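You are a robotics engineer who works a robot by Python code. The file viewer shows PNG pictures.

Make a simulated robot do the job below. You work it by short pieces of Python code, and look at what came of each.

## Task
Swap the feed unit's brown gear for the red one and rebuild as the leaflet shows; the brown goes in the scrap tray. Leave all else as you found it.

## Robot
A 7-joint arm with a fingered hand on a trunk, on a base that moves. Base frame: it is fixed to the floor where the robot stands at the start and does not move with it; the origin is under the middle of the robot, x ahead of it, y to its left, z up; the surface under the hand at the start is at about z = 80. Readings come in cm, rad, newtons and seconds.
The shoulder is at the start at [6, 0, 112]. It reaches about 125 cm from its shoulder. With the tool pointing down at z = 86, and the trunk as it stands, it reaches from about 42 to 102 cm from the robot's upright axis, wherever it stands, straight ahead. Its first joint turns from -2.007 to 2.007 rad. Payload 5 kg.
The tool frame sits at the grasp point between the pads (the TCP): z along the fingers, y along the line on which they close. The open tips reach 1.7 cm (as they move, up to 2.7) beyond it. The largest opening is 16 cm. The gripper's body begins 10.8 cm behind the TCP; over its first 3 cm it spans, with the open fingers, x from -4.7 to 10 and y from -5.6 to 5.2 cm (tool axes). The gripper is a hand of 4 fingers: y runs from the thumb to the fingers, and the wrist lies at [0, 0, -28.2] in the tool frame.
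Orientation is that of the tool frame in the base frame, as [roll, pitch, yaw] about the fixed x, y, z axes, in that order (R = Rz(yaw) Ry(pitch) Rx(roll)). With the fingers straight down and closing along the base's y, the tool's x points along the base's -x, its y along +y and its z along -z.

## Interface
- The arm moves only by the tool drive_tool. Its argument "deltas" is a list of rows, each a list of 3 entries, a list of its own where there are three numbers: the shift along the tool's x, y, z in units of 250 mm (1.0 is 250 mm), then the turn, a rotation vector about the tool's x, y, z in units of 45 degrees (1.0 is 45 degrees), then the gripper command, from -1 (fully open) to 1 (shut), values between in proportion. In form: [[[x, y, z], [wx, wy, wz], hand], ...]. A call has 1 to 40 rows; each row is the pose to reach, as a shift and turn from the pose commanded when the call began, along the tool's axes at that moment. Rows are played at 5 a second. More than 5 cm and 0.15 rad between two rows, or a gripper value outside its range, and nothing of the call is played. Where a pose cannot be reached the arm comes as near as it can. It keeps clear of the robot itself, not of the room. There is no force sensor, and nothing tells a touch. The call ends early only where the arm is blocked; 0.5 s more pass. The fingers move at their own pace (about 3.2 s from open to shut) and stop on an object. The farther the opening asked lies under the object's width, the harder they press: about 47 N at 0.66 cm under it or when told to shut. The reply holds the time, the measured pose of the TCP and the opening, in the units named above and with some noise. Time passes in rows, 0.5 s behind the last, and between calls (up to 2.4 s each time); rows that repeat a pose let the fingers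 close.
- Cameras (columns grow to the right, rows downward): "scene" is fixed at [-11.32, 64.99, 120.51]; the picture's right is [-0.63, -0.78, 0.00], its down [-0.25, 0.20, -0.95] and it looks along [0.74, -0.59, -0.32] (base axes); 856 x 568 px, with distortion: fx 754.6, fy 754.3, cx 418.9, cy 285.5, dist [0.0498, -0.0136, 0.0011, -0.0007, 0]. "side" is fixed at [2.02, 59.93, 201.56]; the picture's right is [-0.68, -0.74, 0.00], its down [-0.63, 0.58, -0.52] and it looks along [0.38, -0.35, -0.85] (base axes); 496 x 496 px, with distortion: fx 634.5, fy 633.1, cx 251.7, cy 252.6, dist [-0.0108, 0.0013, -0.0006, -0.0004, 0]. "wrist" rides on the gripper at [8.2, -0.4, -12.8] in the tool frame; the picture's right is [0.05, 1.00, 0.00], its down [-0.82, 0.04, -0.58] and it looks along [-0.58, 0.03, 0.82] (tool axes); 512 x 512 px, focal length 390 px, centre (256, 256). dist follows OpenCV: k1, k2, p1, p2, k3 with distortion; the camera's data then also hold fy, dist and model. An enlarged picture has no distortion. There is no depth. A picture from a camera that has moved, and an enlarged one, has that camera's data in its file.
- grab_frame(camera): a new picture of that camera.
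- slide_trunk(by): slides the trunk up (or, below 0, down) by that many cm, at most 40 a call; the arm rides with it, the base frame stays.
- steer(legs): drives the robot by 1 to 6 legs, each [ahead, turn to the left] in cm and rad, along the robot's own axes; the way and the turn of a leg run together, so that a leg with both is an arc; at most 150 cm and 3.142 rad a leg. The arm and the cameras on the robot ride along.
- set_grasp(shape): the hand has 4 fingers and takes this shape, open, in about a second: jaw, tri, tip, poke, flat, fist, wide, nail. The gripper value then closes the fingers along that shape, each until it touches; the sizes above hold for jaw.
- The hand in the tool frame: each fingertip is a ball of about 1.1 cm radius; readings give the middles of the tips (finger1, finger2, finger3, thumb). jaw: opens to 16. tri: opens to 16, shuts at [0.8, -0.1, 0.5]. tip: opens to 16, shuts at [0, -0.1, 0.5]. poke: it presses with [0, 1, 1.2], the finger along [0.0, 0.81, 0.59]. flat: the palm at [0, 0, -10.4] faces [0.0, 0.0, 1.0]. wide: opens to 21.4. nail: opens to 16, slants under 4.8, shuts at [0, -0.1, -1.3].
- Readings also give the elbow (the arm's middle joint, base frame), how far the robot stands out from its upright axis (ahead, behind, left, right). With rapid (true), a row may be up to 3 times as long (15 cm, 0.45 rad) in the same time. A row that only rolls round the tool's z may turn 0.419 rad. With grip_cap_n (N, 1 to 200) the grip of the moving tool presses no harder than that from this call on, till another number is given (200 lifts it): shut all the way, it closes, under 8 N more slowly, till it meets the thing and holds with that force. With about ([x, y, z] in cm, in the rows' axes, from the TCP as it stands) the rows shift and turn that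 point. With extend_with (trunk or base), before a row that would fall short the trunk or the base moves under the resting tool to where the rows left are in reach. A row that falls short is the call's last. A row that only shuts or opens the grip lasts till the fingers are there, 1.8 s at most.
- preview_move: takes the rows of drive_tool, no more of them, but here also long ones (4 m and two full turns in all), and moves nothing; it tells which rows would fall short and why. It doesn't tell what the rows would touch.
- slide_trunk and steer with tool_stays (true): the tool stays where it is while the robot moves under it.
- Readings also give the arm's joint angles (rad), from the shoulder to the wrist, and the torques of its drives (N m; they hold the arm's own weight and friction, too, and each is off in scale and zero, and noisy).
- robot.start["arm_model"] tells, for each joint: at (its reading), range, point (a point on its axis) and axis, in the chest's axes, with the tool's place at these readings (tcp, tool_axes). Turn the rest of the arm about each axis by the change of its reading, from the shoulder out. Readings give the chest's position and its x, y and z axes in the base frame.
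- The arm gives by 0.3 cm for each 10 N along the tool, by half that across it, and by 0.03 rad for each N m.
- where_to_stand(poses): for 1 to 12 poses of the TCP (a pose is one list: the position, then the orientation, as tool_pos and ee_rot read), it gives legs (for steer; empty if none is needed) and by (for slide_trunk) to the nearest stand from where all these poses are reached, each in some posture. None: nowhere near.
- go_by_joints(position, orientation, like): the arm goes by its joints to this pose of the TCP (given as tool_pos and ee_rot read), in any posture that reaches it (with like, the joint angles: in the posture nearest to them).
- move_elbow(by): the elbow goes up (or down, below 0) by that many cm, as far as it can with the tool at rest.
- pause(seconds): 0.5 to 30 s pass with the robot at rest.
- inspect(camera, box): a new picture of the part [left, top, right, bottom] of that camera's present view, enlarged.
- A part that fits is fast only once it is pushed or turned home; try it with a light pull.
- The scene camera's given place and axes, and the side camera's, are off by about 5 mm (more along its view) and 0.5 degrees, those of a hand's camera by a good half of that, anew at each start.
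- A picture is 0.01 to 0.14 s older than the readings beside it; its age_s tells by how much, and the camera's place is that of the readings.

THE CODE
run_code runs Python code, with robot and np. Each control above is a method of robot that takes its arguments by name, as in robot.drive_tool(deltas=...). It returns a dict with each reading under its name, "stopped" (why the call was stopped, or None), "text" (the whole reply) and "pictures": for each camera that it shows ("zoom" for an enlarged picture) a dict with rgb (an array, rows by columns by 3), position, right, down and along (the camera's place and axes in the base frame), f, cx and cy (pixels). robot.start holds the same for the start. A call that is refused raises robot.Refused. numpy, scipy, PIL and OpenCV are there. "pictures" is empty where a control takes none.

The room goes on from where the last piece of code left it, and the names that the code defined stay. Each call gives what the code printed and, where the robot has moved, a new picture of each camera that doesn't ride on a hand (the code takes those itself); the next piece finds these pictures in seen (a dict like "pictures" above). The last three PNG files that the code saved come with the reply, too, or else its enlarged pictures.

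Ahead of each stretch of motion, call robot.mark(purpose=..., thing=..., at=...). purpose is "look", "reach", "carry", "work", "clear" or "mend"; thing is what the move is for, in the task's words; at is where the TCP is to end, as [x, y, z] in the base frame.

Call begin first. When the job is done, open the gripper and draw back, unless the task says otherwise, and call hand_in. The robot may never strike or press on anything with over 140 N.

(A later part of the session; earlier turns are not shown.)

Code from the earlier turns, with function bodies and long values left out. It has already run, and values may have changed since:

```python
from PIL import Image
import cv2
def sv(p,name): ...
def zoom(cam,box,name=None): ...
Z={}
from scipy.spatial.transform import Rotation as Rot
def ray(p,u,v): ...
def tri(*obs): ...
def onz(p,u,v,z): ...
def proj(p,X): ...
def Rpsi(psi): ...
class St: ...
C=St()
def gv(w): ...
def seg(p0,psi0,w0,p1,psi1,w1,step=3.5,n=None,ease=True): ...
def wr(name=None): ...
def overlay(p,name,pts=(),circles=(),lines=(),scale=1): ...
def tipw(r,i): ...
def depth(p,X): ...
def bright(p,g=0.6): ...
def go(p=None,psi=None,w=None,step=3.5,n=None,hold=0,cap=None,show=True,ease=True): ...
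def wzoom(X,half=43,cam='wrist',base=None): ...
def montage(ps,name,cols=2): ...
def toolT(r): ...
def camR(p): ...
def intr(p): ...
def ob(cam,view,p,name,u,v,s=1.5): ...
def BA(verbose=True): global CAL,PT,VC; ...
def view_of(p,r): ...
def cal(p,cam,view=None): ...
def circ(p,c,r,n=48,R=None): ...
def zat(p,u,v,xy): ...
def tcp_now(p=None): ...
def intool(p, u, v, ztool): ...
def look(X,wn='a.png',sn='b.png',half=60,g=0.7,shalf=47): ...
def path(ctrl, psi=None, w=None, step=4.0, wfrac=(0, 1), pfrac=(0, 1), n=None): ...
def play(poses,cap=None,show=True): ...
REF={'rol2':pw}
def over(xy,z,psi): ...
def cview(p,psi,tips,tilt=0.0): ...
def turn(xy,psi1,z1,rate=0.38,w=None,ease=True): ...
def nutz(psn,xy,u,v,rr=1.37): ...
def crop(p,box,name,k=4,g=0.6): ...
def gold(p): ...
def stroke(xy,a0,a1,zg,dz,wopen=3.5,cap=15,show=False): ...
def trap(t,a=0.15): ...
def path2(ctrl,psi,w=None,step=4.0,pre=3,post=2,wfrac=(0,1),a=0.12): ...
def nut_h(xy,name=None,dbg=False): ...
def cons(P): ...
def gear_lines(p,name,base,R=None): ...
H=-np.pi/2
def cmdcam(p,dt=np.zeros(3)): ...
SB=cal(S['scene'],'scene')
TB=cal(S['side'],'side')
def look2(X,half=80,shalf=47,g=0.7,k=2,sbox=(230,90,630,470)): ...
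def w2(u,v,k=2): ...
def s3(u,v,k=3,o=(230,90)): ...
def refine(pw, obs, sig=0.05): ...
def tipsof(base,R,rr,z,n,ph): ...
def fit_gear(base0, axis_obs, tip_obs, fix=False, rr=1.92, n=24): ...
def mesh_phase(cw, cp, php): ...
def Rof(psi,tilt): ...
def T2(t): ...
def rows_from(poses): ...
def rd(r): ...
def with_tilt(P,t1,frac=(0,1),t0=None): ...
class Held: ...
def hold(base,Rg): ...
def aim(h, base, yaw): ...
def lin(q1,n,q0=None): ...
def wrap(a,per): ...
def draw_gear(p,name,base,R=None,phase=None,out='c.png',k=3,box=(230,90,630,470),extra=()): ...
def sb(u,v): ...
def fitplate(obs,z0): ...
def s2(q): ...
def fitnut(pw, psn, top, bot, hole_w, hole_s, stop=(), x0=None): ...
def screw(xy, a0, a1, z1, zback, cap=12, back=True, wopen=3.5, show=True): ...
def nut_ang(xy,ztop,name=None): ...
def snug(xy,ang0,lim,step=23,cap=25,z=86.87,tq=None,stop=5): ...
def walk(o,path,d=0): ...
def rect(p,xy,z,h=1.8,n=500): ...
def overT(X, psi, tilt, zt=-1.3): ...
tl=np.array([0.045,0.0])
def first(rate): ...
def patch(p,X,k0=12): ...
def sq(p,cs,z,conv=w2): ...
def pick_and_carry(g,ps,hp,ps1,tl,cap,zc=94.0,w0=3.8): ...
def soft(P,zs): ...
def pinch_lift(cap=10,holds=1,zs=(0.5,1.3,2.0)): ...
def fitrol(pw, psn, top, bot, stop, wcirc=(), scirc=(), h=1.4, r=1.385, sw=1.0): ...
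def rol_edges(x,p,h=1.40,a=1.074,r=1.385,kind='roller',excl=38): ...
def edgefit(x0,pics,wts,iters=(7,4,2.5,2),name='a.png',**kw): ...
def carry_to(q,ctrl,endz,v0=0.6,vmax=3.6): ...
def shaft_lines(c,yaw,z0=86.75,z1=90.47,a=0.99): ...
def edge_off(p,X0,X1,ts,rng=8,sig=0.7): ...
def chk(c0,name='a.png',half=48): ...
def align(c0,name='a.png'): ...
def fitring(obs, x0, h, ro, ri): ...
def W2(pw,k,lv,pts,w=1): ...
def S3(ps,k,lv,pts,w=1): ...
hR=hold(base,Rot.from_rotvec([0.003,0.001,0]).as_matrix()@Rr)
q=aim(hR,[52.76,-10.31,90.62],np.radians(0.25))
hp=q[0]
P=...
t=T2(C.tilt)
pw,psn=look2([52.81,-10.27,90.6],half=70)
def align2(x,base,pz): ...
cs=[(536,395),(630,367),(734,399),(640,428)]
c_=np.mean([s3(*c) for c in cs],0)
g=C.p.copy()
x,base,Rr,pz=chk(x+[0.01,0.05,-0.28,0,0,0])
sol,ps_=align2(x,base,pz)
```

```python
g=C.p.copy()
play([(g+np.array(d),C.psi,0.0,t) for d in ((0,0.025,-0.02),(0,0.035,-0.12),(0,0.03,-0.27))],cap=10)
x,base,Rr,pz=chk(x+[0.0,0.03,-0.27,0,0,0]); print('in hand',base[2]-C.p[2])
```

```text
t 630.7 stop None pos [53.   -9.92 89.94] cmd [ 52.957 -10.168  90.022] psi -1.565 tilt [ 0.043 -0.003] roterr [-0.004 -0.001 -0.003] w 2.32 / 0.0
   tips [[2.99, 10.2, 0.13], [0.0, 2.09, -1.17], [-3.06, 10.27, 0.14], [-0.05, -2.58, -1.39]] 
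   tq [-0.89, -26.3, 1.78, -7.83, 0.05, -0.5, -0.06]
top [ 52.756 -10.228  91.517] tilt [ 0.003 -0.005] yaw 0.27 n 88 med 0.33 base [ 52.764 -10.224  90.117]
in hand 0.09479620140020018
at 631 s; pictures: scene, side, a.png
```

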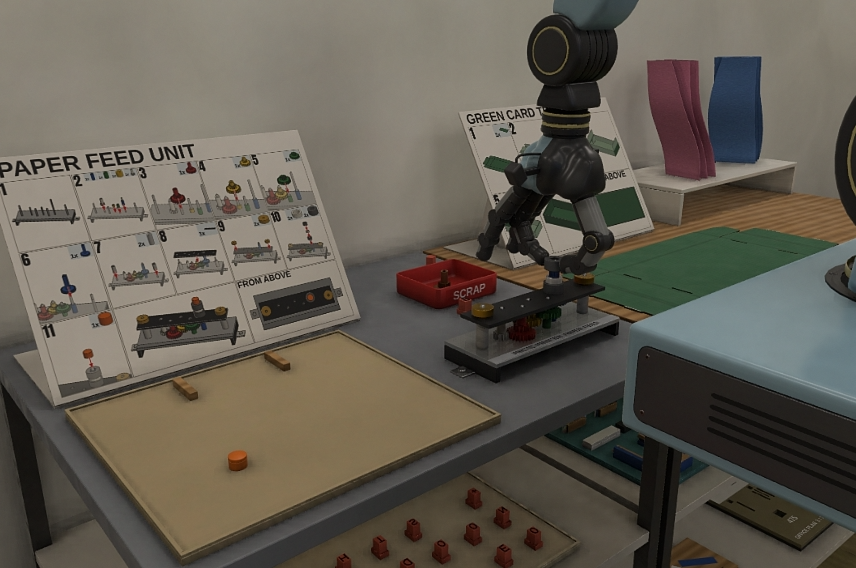

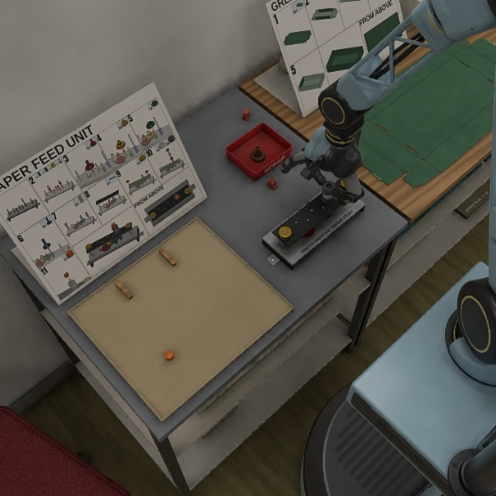

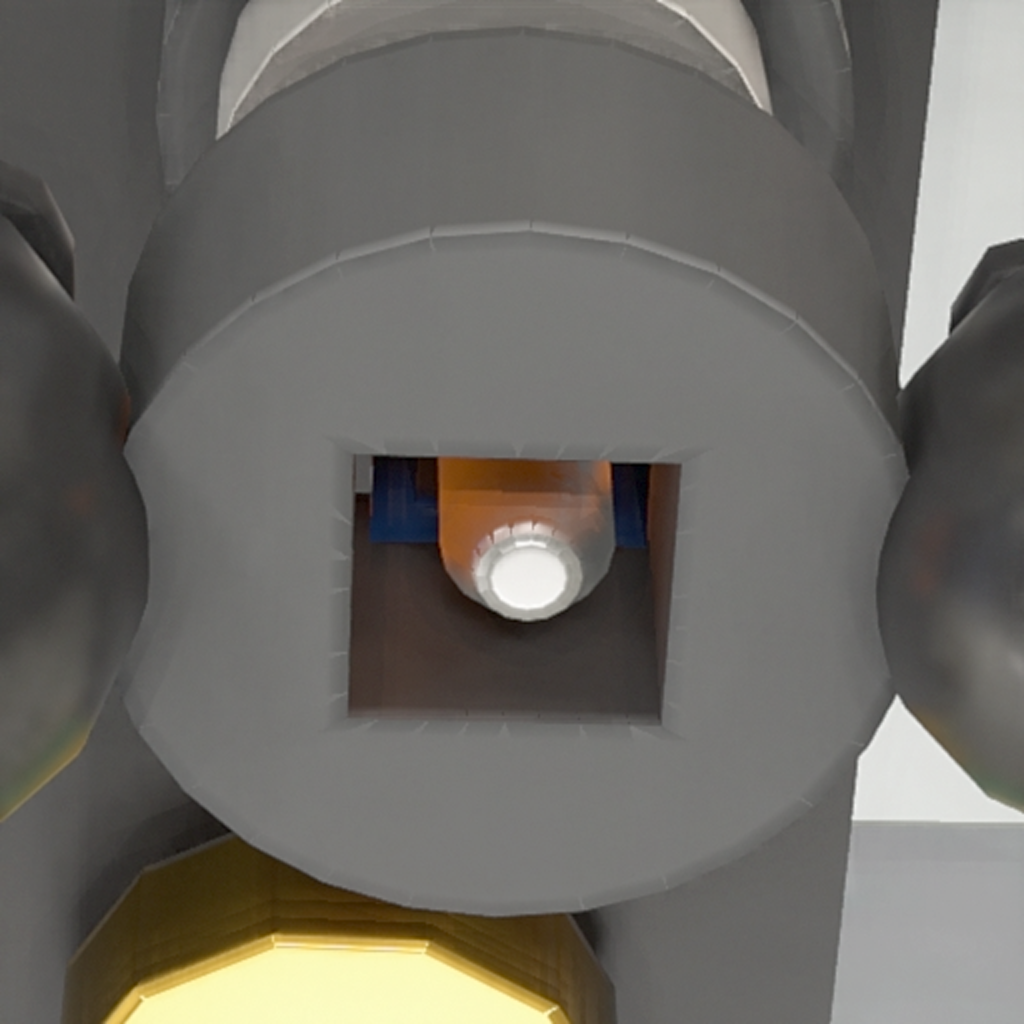

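```python
g=C.p+[0.01,-0.015,0]
play([(np.r_[g[:2],z],C.psi,0.0,t) for z in (89.8,89.45,89.12,88.93,88.87)],cap=10)
pw,psn=look2([52.81,-10.27,89.4],half=70)
PCp=cal(wzoom([49.5,38.45,81.5],47,'scene',SB),'scene'); PTp=cal(wzoom([49.5,38.45,81.5],41,'side',TB),'side')
Image.fromarray(np.hstack([cv2.resize(np.asarray(bright(PCp,0.7)['rgb']).astype(np.uint8)[185:385,328:528],None,fx=4,fy=4,interpolation=cv2.INTER_CUBIC),cv2.resize(np.asarray(bright(PTp,0.7)['rgb']).astype(np.uint8)[148:348,148:348],None,fx=4,fy=4,interpolation=cv2.INTER_CUBIC)])).save('c.png')
```

```text
t 632.2 stop None pos [ 52.94 -10.01  88.87] cmd [ 52.967 -10.183  88.87 ] psi -1.565 tilt [ 0.043 -0.003] roterr [-0.006  0.002 -0.002] w 2.28 / 0.0
   tips [[2.99, 10.2, 0.13], [0.01, 1.99, -1.18], [-3.06, 10.27, 0.14], [-0.02, -2.48, -1.48]] 
   tq [-2.04, -26.88, 1.79, -7.83, -0.02, -0.24, 0.03]
at 632 s; pictures: scene, side, a.png, b.png, c.png
```

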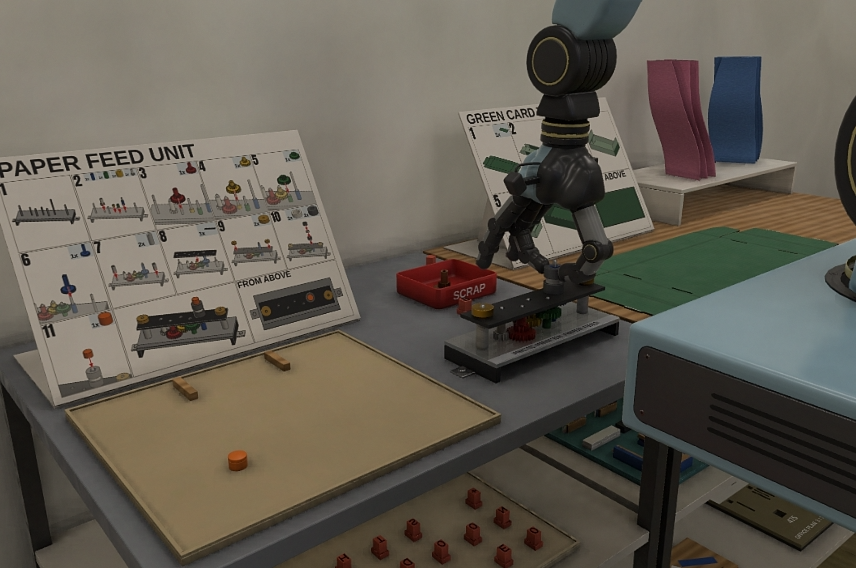

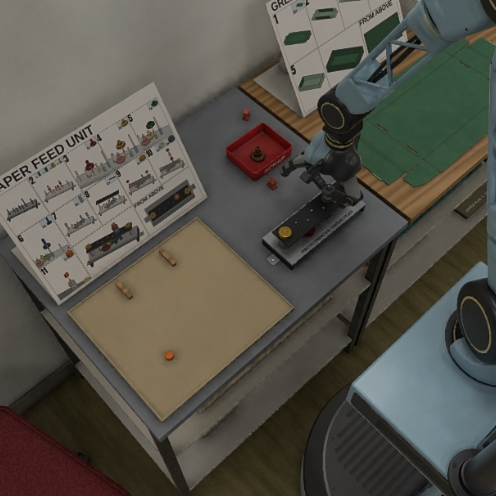

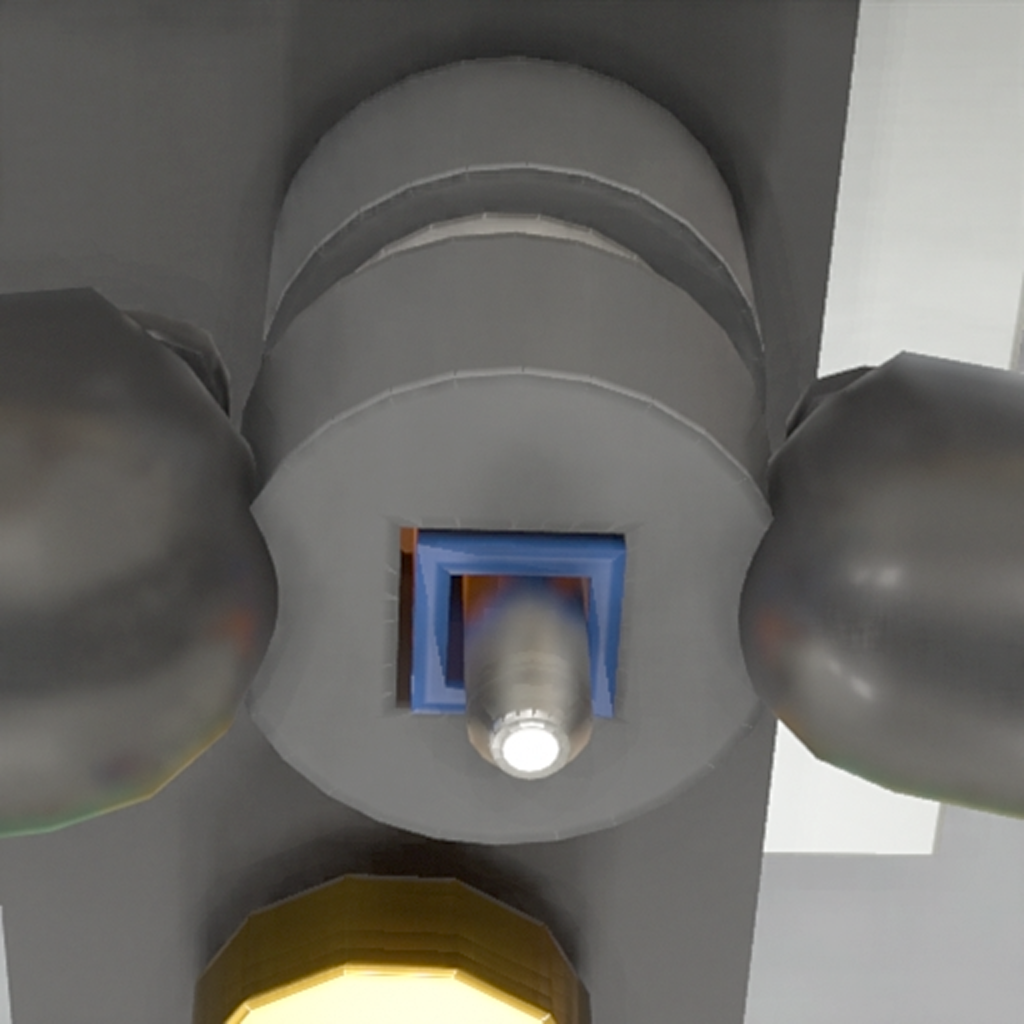

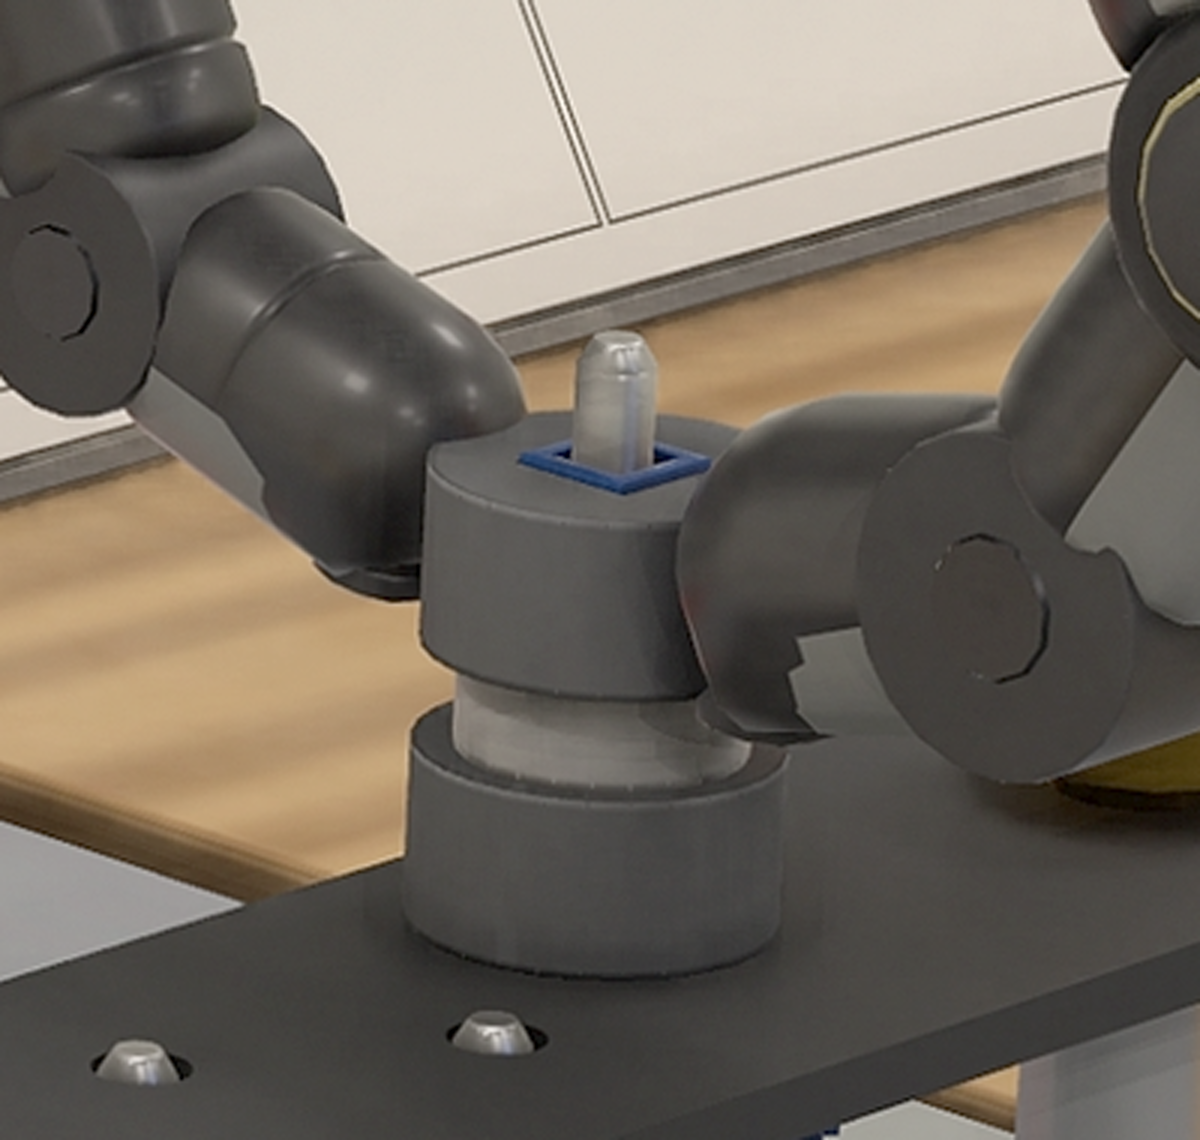

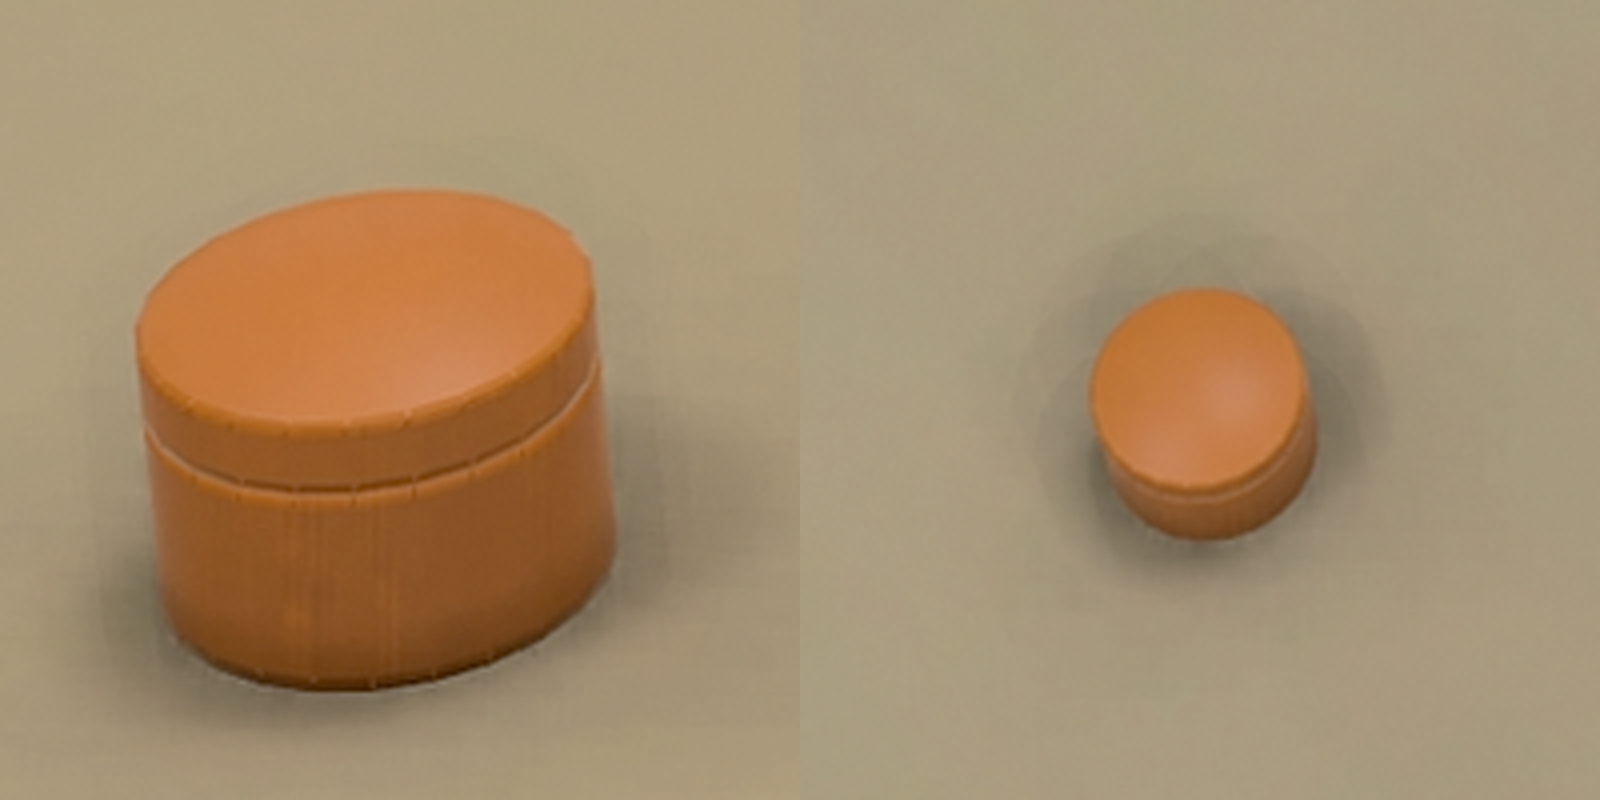

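```python
Xc,e=tri((PCp,366/4+328-0.375,308/4+185-0.375),(PTp,400/4+148-0.375,388/4+148-0.375)); print(Xc,e)
robot.mark(purpose='clear',thing='second roller',at=[53.0,-10.1,93.0])
play([(C.p.copy(),C.psi,3.6,t)],cap=10,show=False)
gp=overT([Xc[0]-0.02,Xc[1]-0.01,80.74],H,tl,zt=-1.1); print(gp)
robot.mark(purpose='reach',thing='orange cap',at=gp.tolist())
P=path([C.p+[0,0,4.4],[52.6,-5,93.6],[50.6,24,92.5],gp+[0,0,6.5],gp],H,2.8,step=3.8,pfrac=(0.2,0.75),wfrac=(0.3,0.7))
P=with_tilt(P,tl,(0.3,0.8)); print(len(P),[np.round(q[0],1).tolist() for q in P])
assert all(q[0][2]>92.0 or abs(q[0][1]-C.p[1])<0.9 for q in P if q[0][1]<-7.5)
play(P,cap=15)
pw,psn=look2([*Xc[:2],81.6],half=60)
ps_=cal(wzoom([52.8,-10.27,89.5],47,'scene',SB),'scene'); X=[52.8,-10.27,89.3]
Image.fromarray(np.hstack([patch(cal(Z['s2'],'scene'),X,k0=7),patch(ps_,X,k0=7)])).save('c.png')
```

```text
[49.442 38.469 82.048] [0.004, 0.004]
[49.602 38.439 80.74 ]
24 [[53.0, -10.2, 89.2], [53.0, -10.2, 90.0], [53.0, -10.1, 91.4], [52.9, -9.3, 92.9], [52.8, -7.2, 93.5], [52.6, -4.6, 93.5], [52.4, -1.8, 93.4], [52.2, 1.4, 93.3], [51.9, 4.7, 93.2], [51.7, 8.2, 93.1], [51.4, 11.8, 93.0], [51.2, 15.4, 92.7], [50.9, 19.0, 92.4], [50.7, 22.6, 91.9], [50.5, 26.0, 91.3], [50.2, 29.2, 90.5], [50.0, 32.2, 89.5], [49.9, 34.8, 88.3], [49.7, 36.9, 86.9], [49.6, 38.1, 85.0], [49.6, 38.4, 83.2], [49.6, 38.4, 81.9], [49.6, 38.4, 81.0], [49.6, 38.4, 80.7]]
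t 639.1 stop None pos [49.76 38.69 80.86] cmd [49.602 38.439 80.74 ] psi -1.571 tilt [0.045 0.   ] roterr [-0.002  0.003  0.003] w 2.87 / 2.8
   tips [[3.02, 12.39, -1.31], [0.03, 2.51, -1.18], [-3.03, 12.48, -1.51], [0.04, -2.78, -1.44]] 
   tq [-0.67, -36.16, 2.45, -7.47, -0.16, -0.3, 0.02]
at 639 s; pictures: scene, side, a.png, b.png, c.png
```

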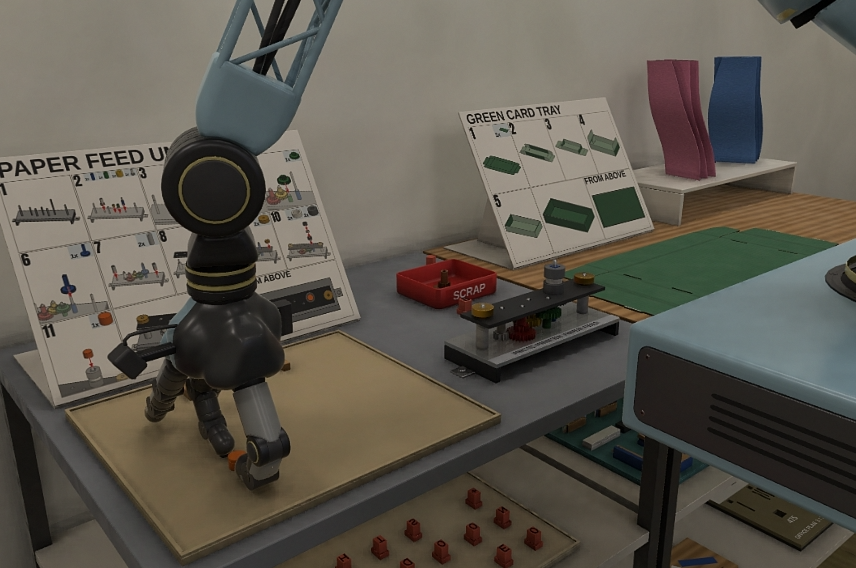

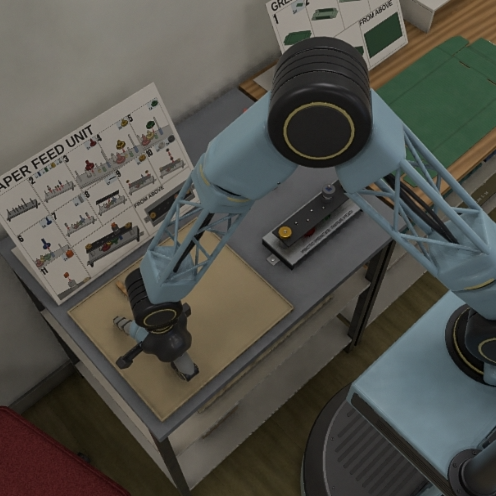

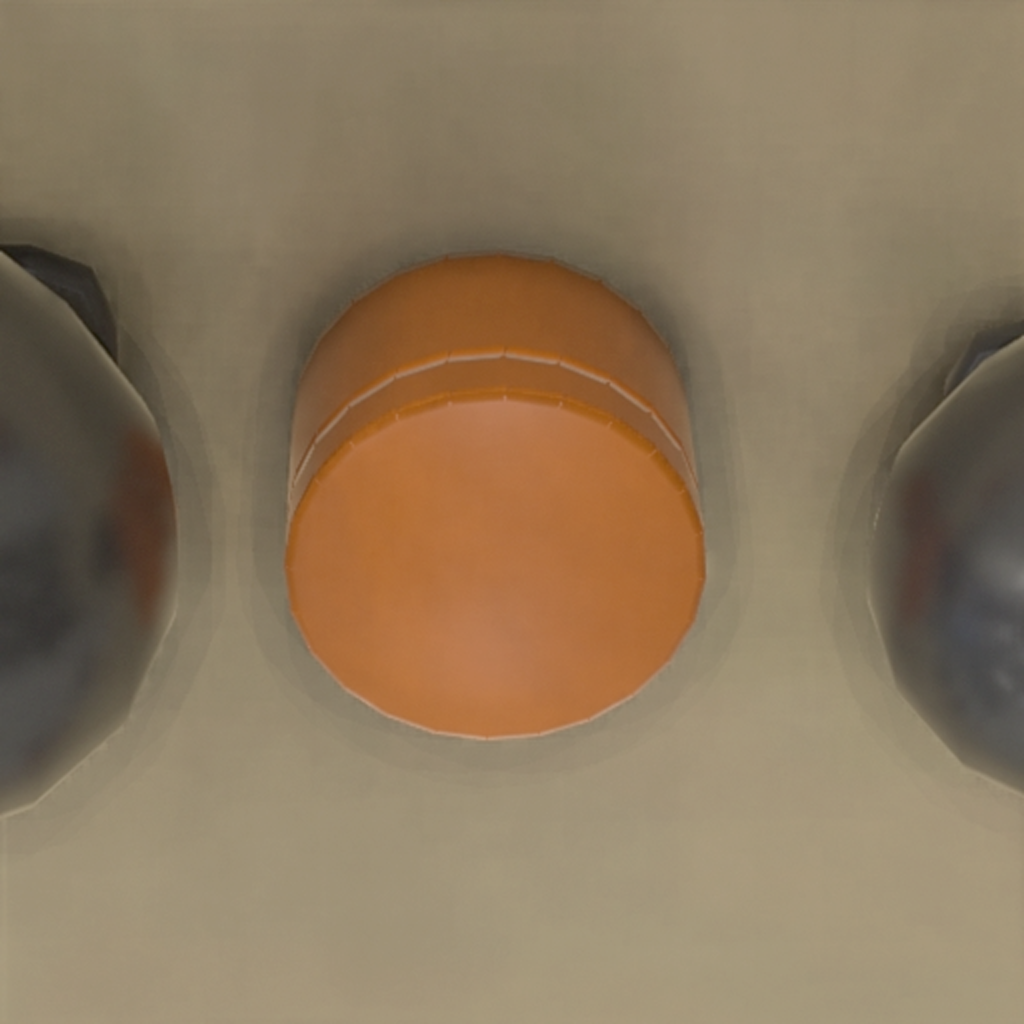

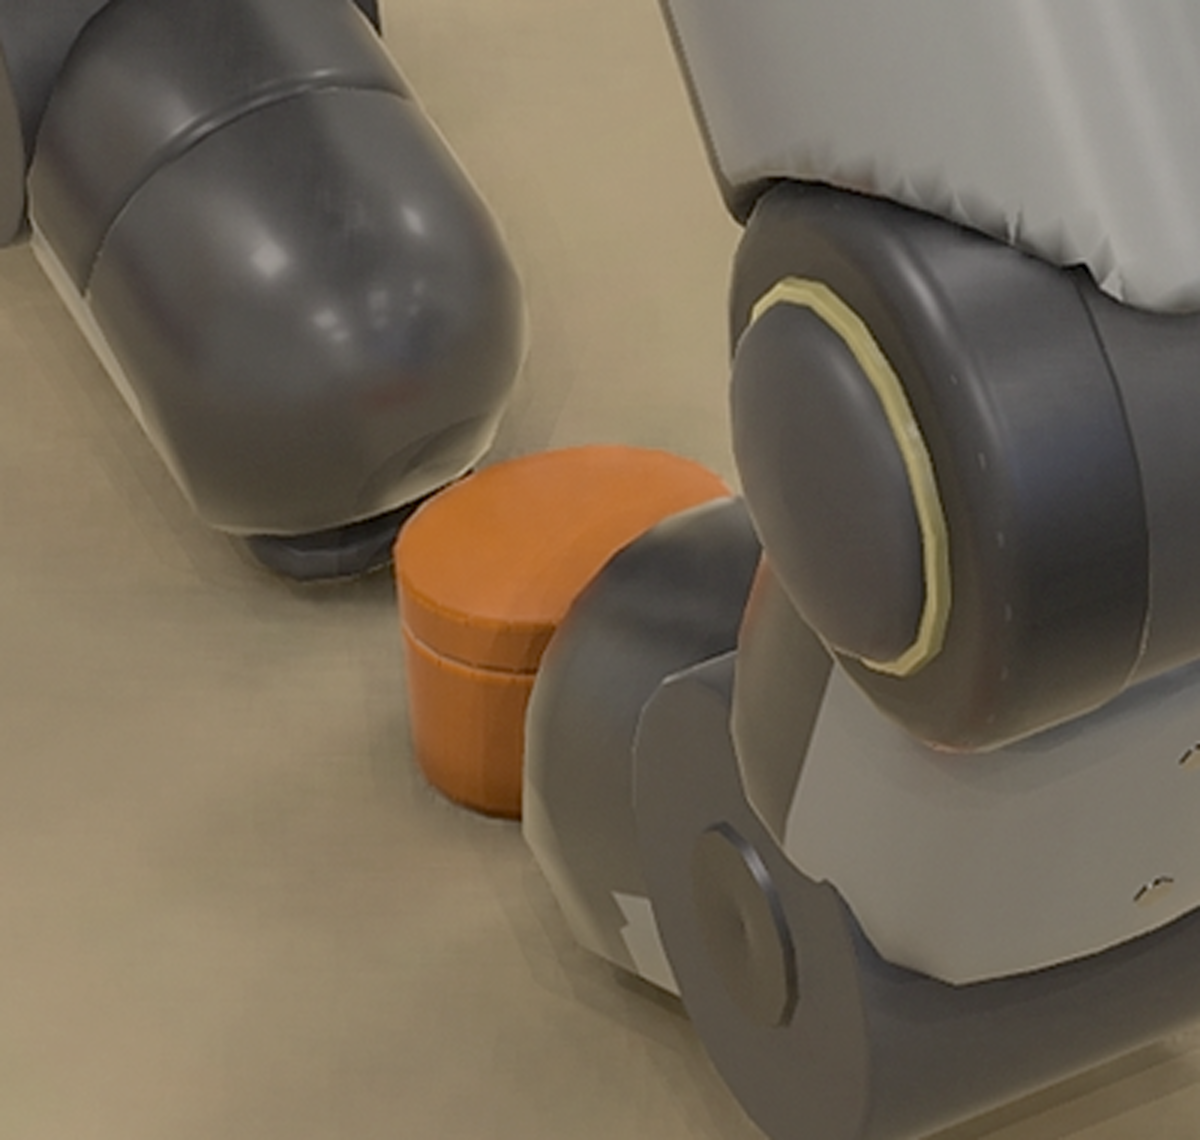

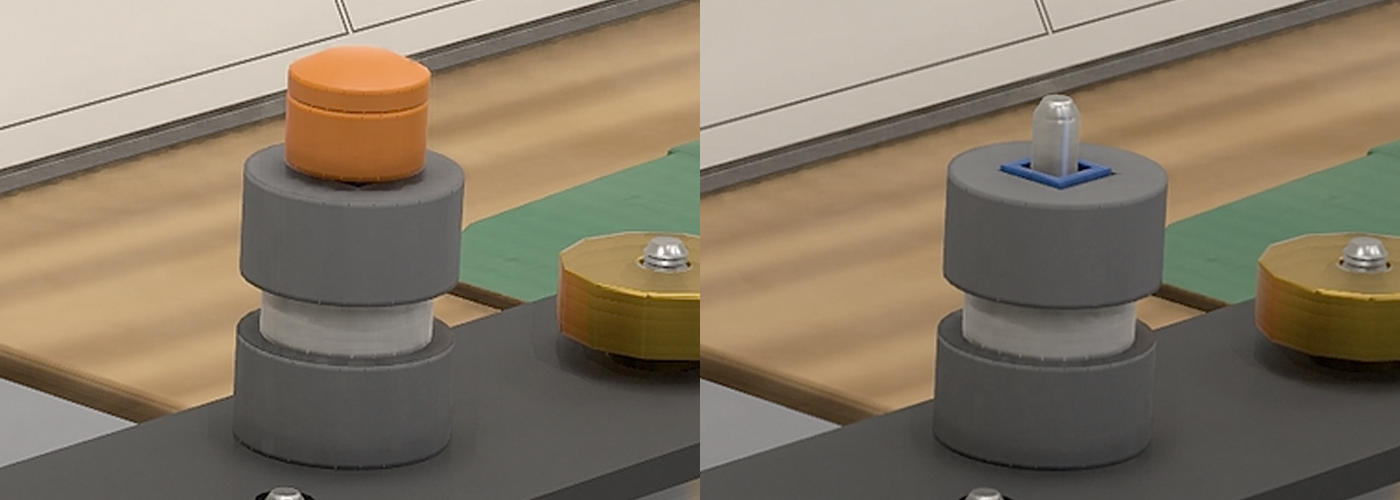

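```python
REF['cap_mat']=(pw,psn,C.p.copy())
obm=W2(pw,'o',1,[(502,253),(355,300),(650,320)])+W2(pw,'o',0.25,[(502,356),(350,403),(650,412)])+W2(pw,'o',0,[(490,739),(345,689),(640,688),(286,565),(706,562)])
for h_ in (1.15,1.2,1.25): xc,bc,Rc=fitring(obm,[49.42,38.45,82.03],h_,0.89,0.3)
g=pinch_lift(cap=15,holds=1)
pw,psn=look2([*Xc[:2],83.6],half=60)
```

```text
top [49.372 38.417 81.985] tilt [0.005 0.001] res [ 0.1 -0.2  0.2 -0.5  0.7  0.1  0.3  0.4 -0.5 -0.6  0. ] base [49.372 38.423 80.835] tool [-0.016 -0.225 -0.105]
top [49.376 38.366 81.912] tilt [-0.01  -0.003] res [-0.6 -0.2  0.3 -0.8  0.8  0.4 -0.2  0.4 -0.7 -0.   0.7] base [49.379 38.354 80.712] tool [-0.085 -0.224  0.018]
top [49.378 38.32  81.846] tilt [-0.025 -0.005] res [-1.1 -0.1  0.4 -1.1  0.9  0.6 -0.7  0.5 -0.8  0.6  1.3] base [49.385 38.289 80.597] tool [-0.15  -0.223  0.133]
t 641.4 stop None pos [49.77 38.65 82.64] cmd [49.602 38.439 82.74 ] psi -1.571 tilt [0.045 0.   ] roterr [-0.001  0.002  0.001] w 1.24 / 0.0
   tips [[2.96, 9.85, 0.28], [0.0, 1.53, -1.16], [-3.08, 9.8, 0.32], [-0.01, -2.08, -1.4]] 
   tq [-1.84, -36.02, 2.68, -8.09, -0.17, -0.17, 0.02]
took 2.2999999999999545
at 641 s; pictures: scene, side, a.png, b.png
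```

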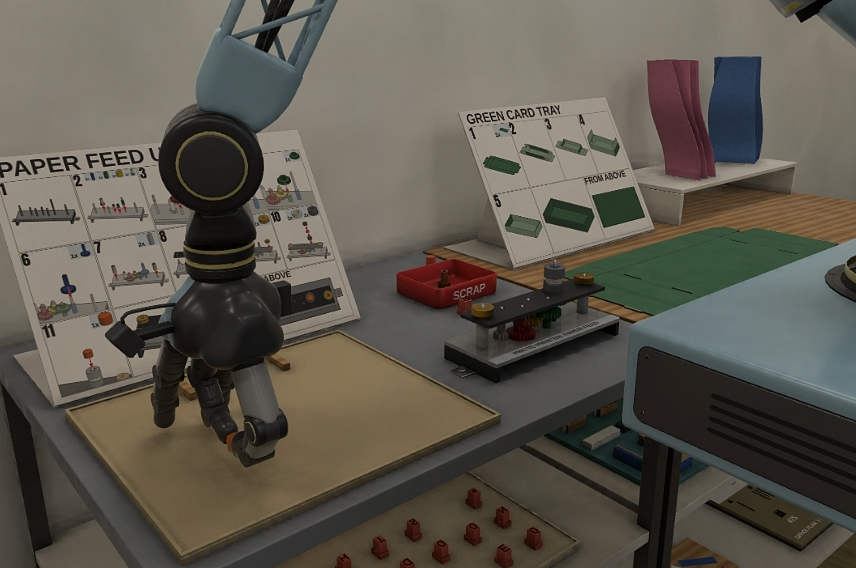

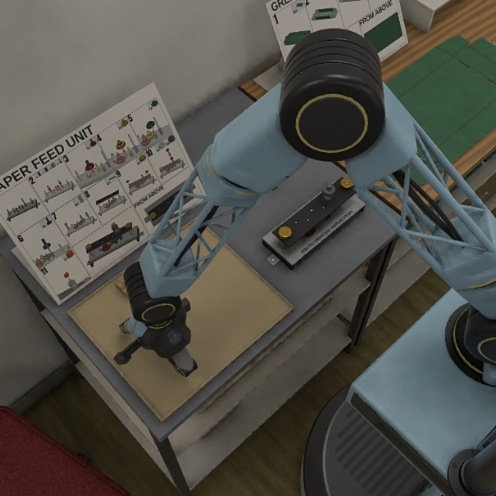

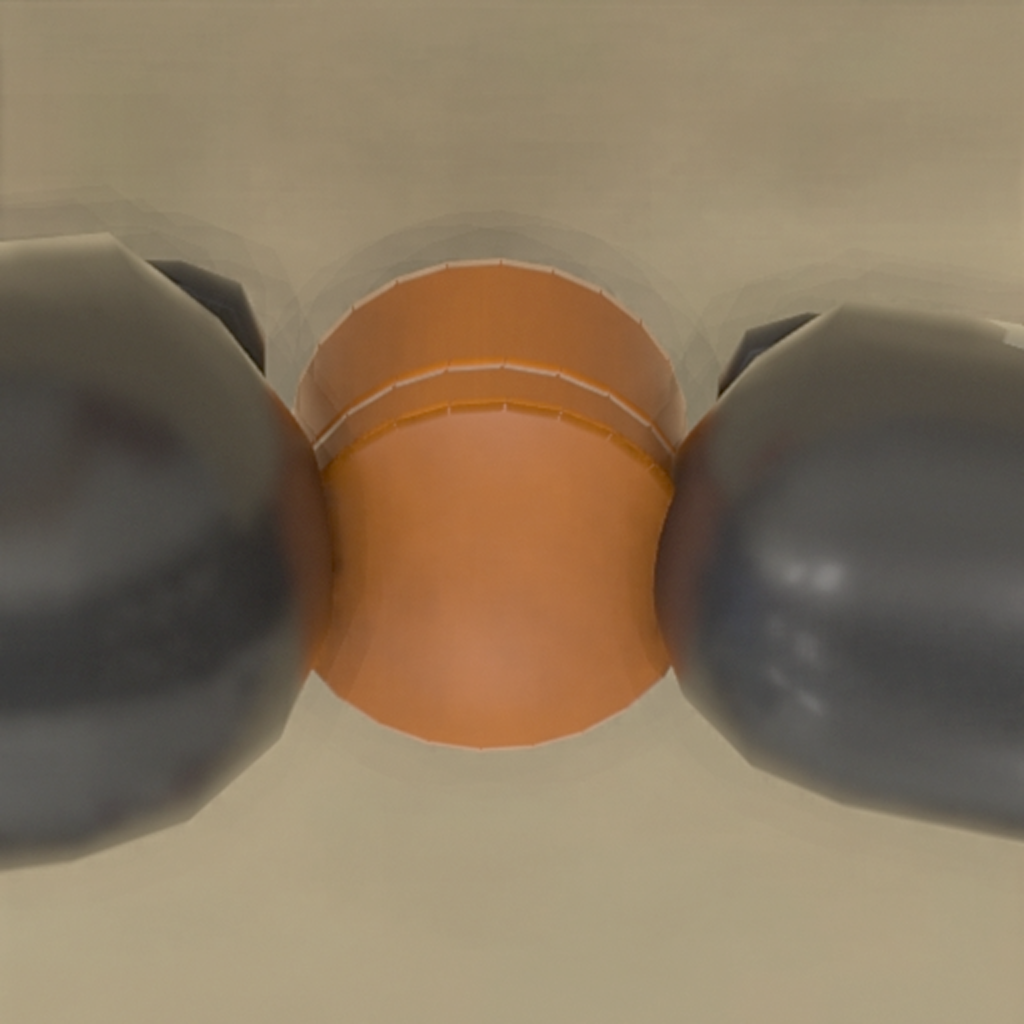

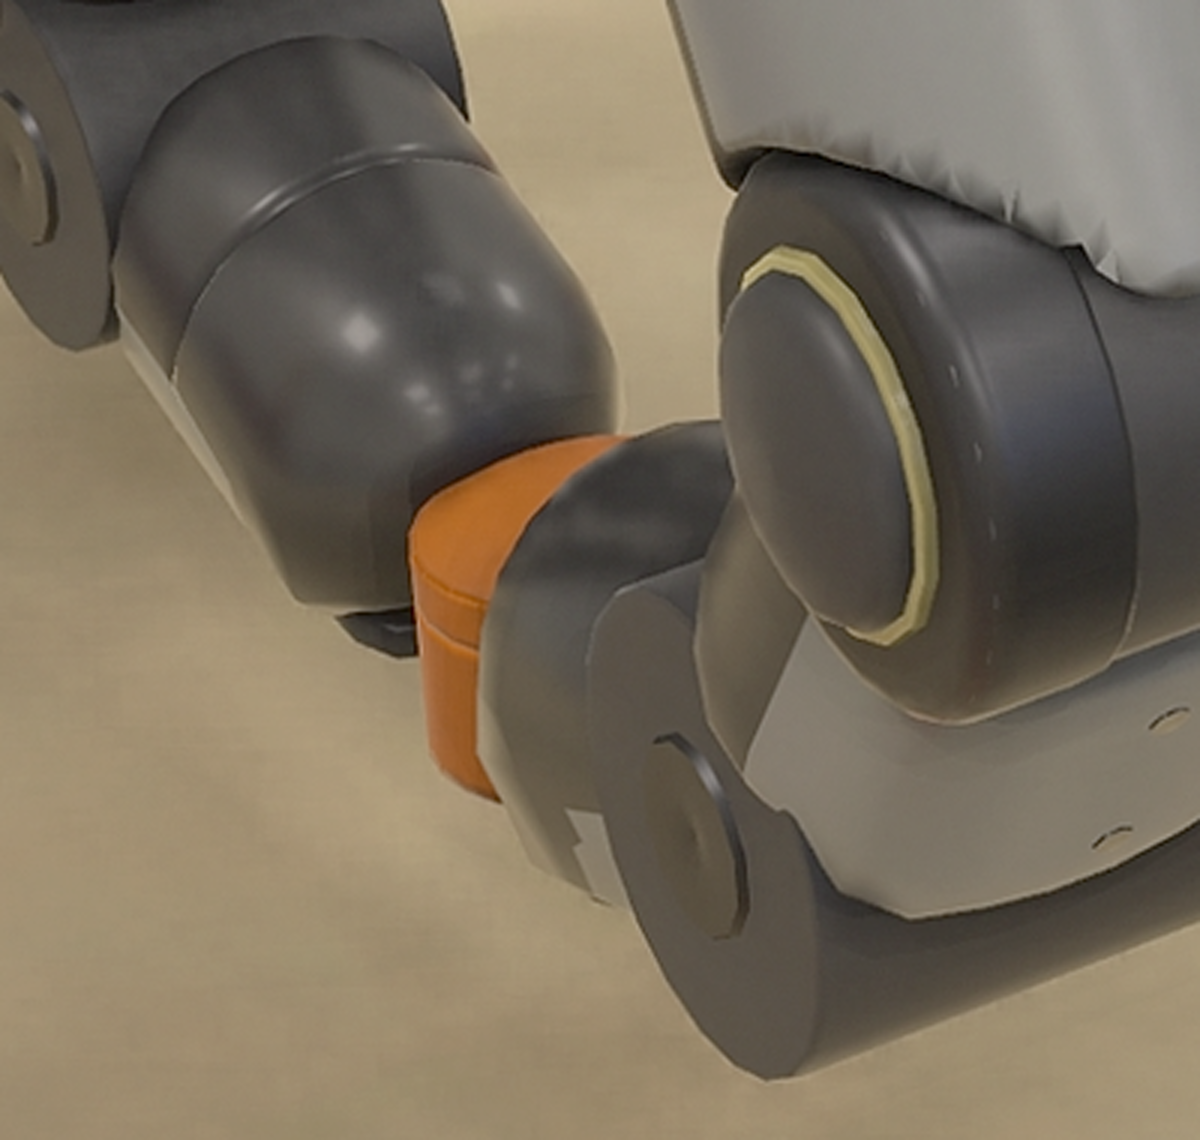

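```python
obc=W2(pw,'o',1,[(500,259),(353,306),(641,320)])+W2(pw,'o',0.25,[(502,366),(346,415),(650,424)])+W2(pw,'o',0,[(485,749),(375,720),(586,733),(315,672),(668,674)])
xc,bc,Rc=fitring(obc,[49.37,38.40,84.0],1.155,0.89,0.3)
hC=hold(bc,Rc); q=aim(hC,[52.80,-10.265,91.55],0.0); hp=q[0]; print(q)
robot.mark(purpose='carry',thing='orange cap',at=[hp[0],hp[1],90.4])
P=carry_to(q,[C.p+[0,0,6.0],[51.0,20,93.4],[hp[0],hp[1]+3,94.3],[hp[0],hp[1],94.1]],[hp[2]+0.9,hp[2]+0.4,hp[2]+0.1,hp[2]],v0=0.5,vmax=3.5)
print([np.round(r[0],2).tolist() for r in P])
play(P,cap=15); t=T2(C.tilt)
pw,psn=look2([52.81,-10.27,91.4],half=60)
```

```text
top [49.359 38.439 84.105] tilt [ 0.016 -0.005] res [ 0.5  0.1 -0.7 -0.2  0.2 -0.1 -0.3 -0.6  0.7 -0.   0.3] base [49.365 38.458 82.951] tool [ 0.019 -0.227 -0.221]
(array([ 53.036, -10.287,  91.339]), -1.5704444249932108, 0.0, array([0.04 , 0.016]))
[[49.6, 38.44, 83.83], [49.61, 38.37, 85.52], [49.68, 37.44, 87.56], [49.86, 35.06, 89.13], [50.1, 31.82, 90.35], [50.36, 28.47, 91.26], [50.61, 25.08, 91.98], [50.87, 21.67, 92.56], [51.13, 18.23, 93.01], [51.39, 14.78, 93.36], [51.65, 11.33, 93.61], [51.91, 7.87, 93.79], [52.16, 4.49, 93.91], [52.38, 1.43, 94.01], [52.58, -1.32, 94.09], [52.75, -3.76, 94.15], [52.89, -5.88, 94.2], [52.99, -7.68, 94.22], [53.04, -9.16, 94.16], [53.04, -10.13, 93.65], [53.04, -10.28, 92.88], [53.04, -10.29, 92.24], [53.04, -10.29, 91.74], [53.04, -10.29, 91.44], [53.04, -10.29, 91.34]]
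t 646.6 stop None pos [ 53.14 -10.12  91.49] cmd [ 53.036 -10.287  91.339] psi -1.570 tilt [0.04  0.016] roterr [-0.    -0.002  0.001] w 1.25 / 0.0
   tips [[2.98, 9.41, 0.4], [0.0, 1.53, -1.16], [-3.0, 9.5, 0.53], [-0.01, -2.08, -1.4]] 
   tq [-2.06, -25.56, 1.34, -8.85, -0.11, -0.38, 0.07]
at 647 s; pictures: scene, side, a.png, b.png
```

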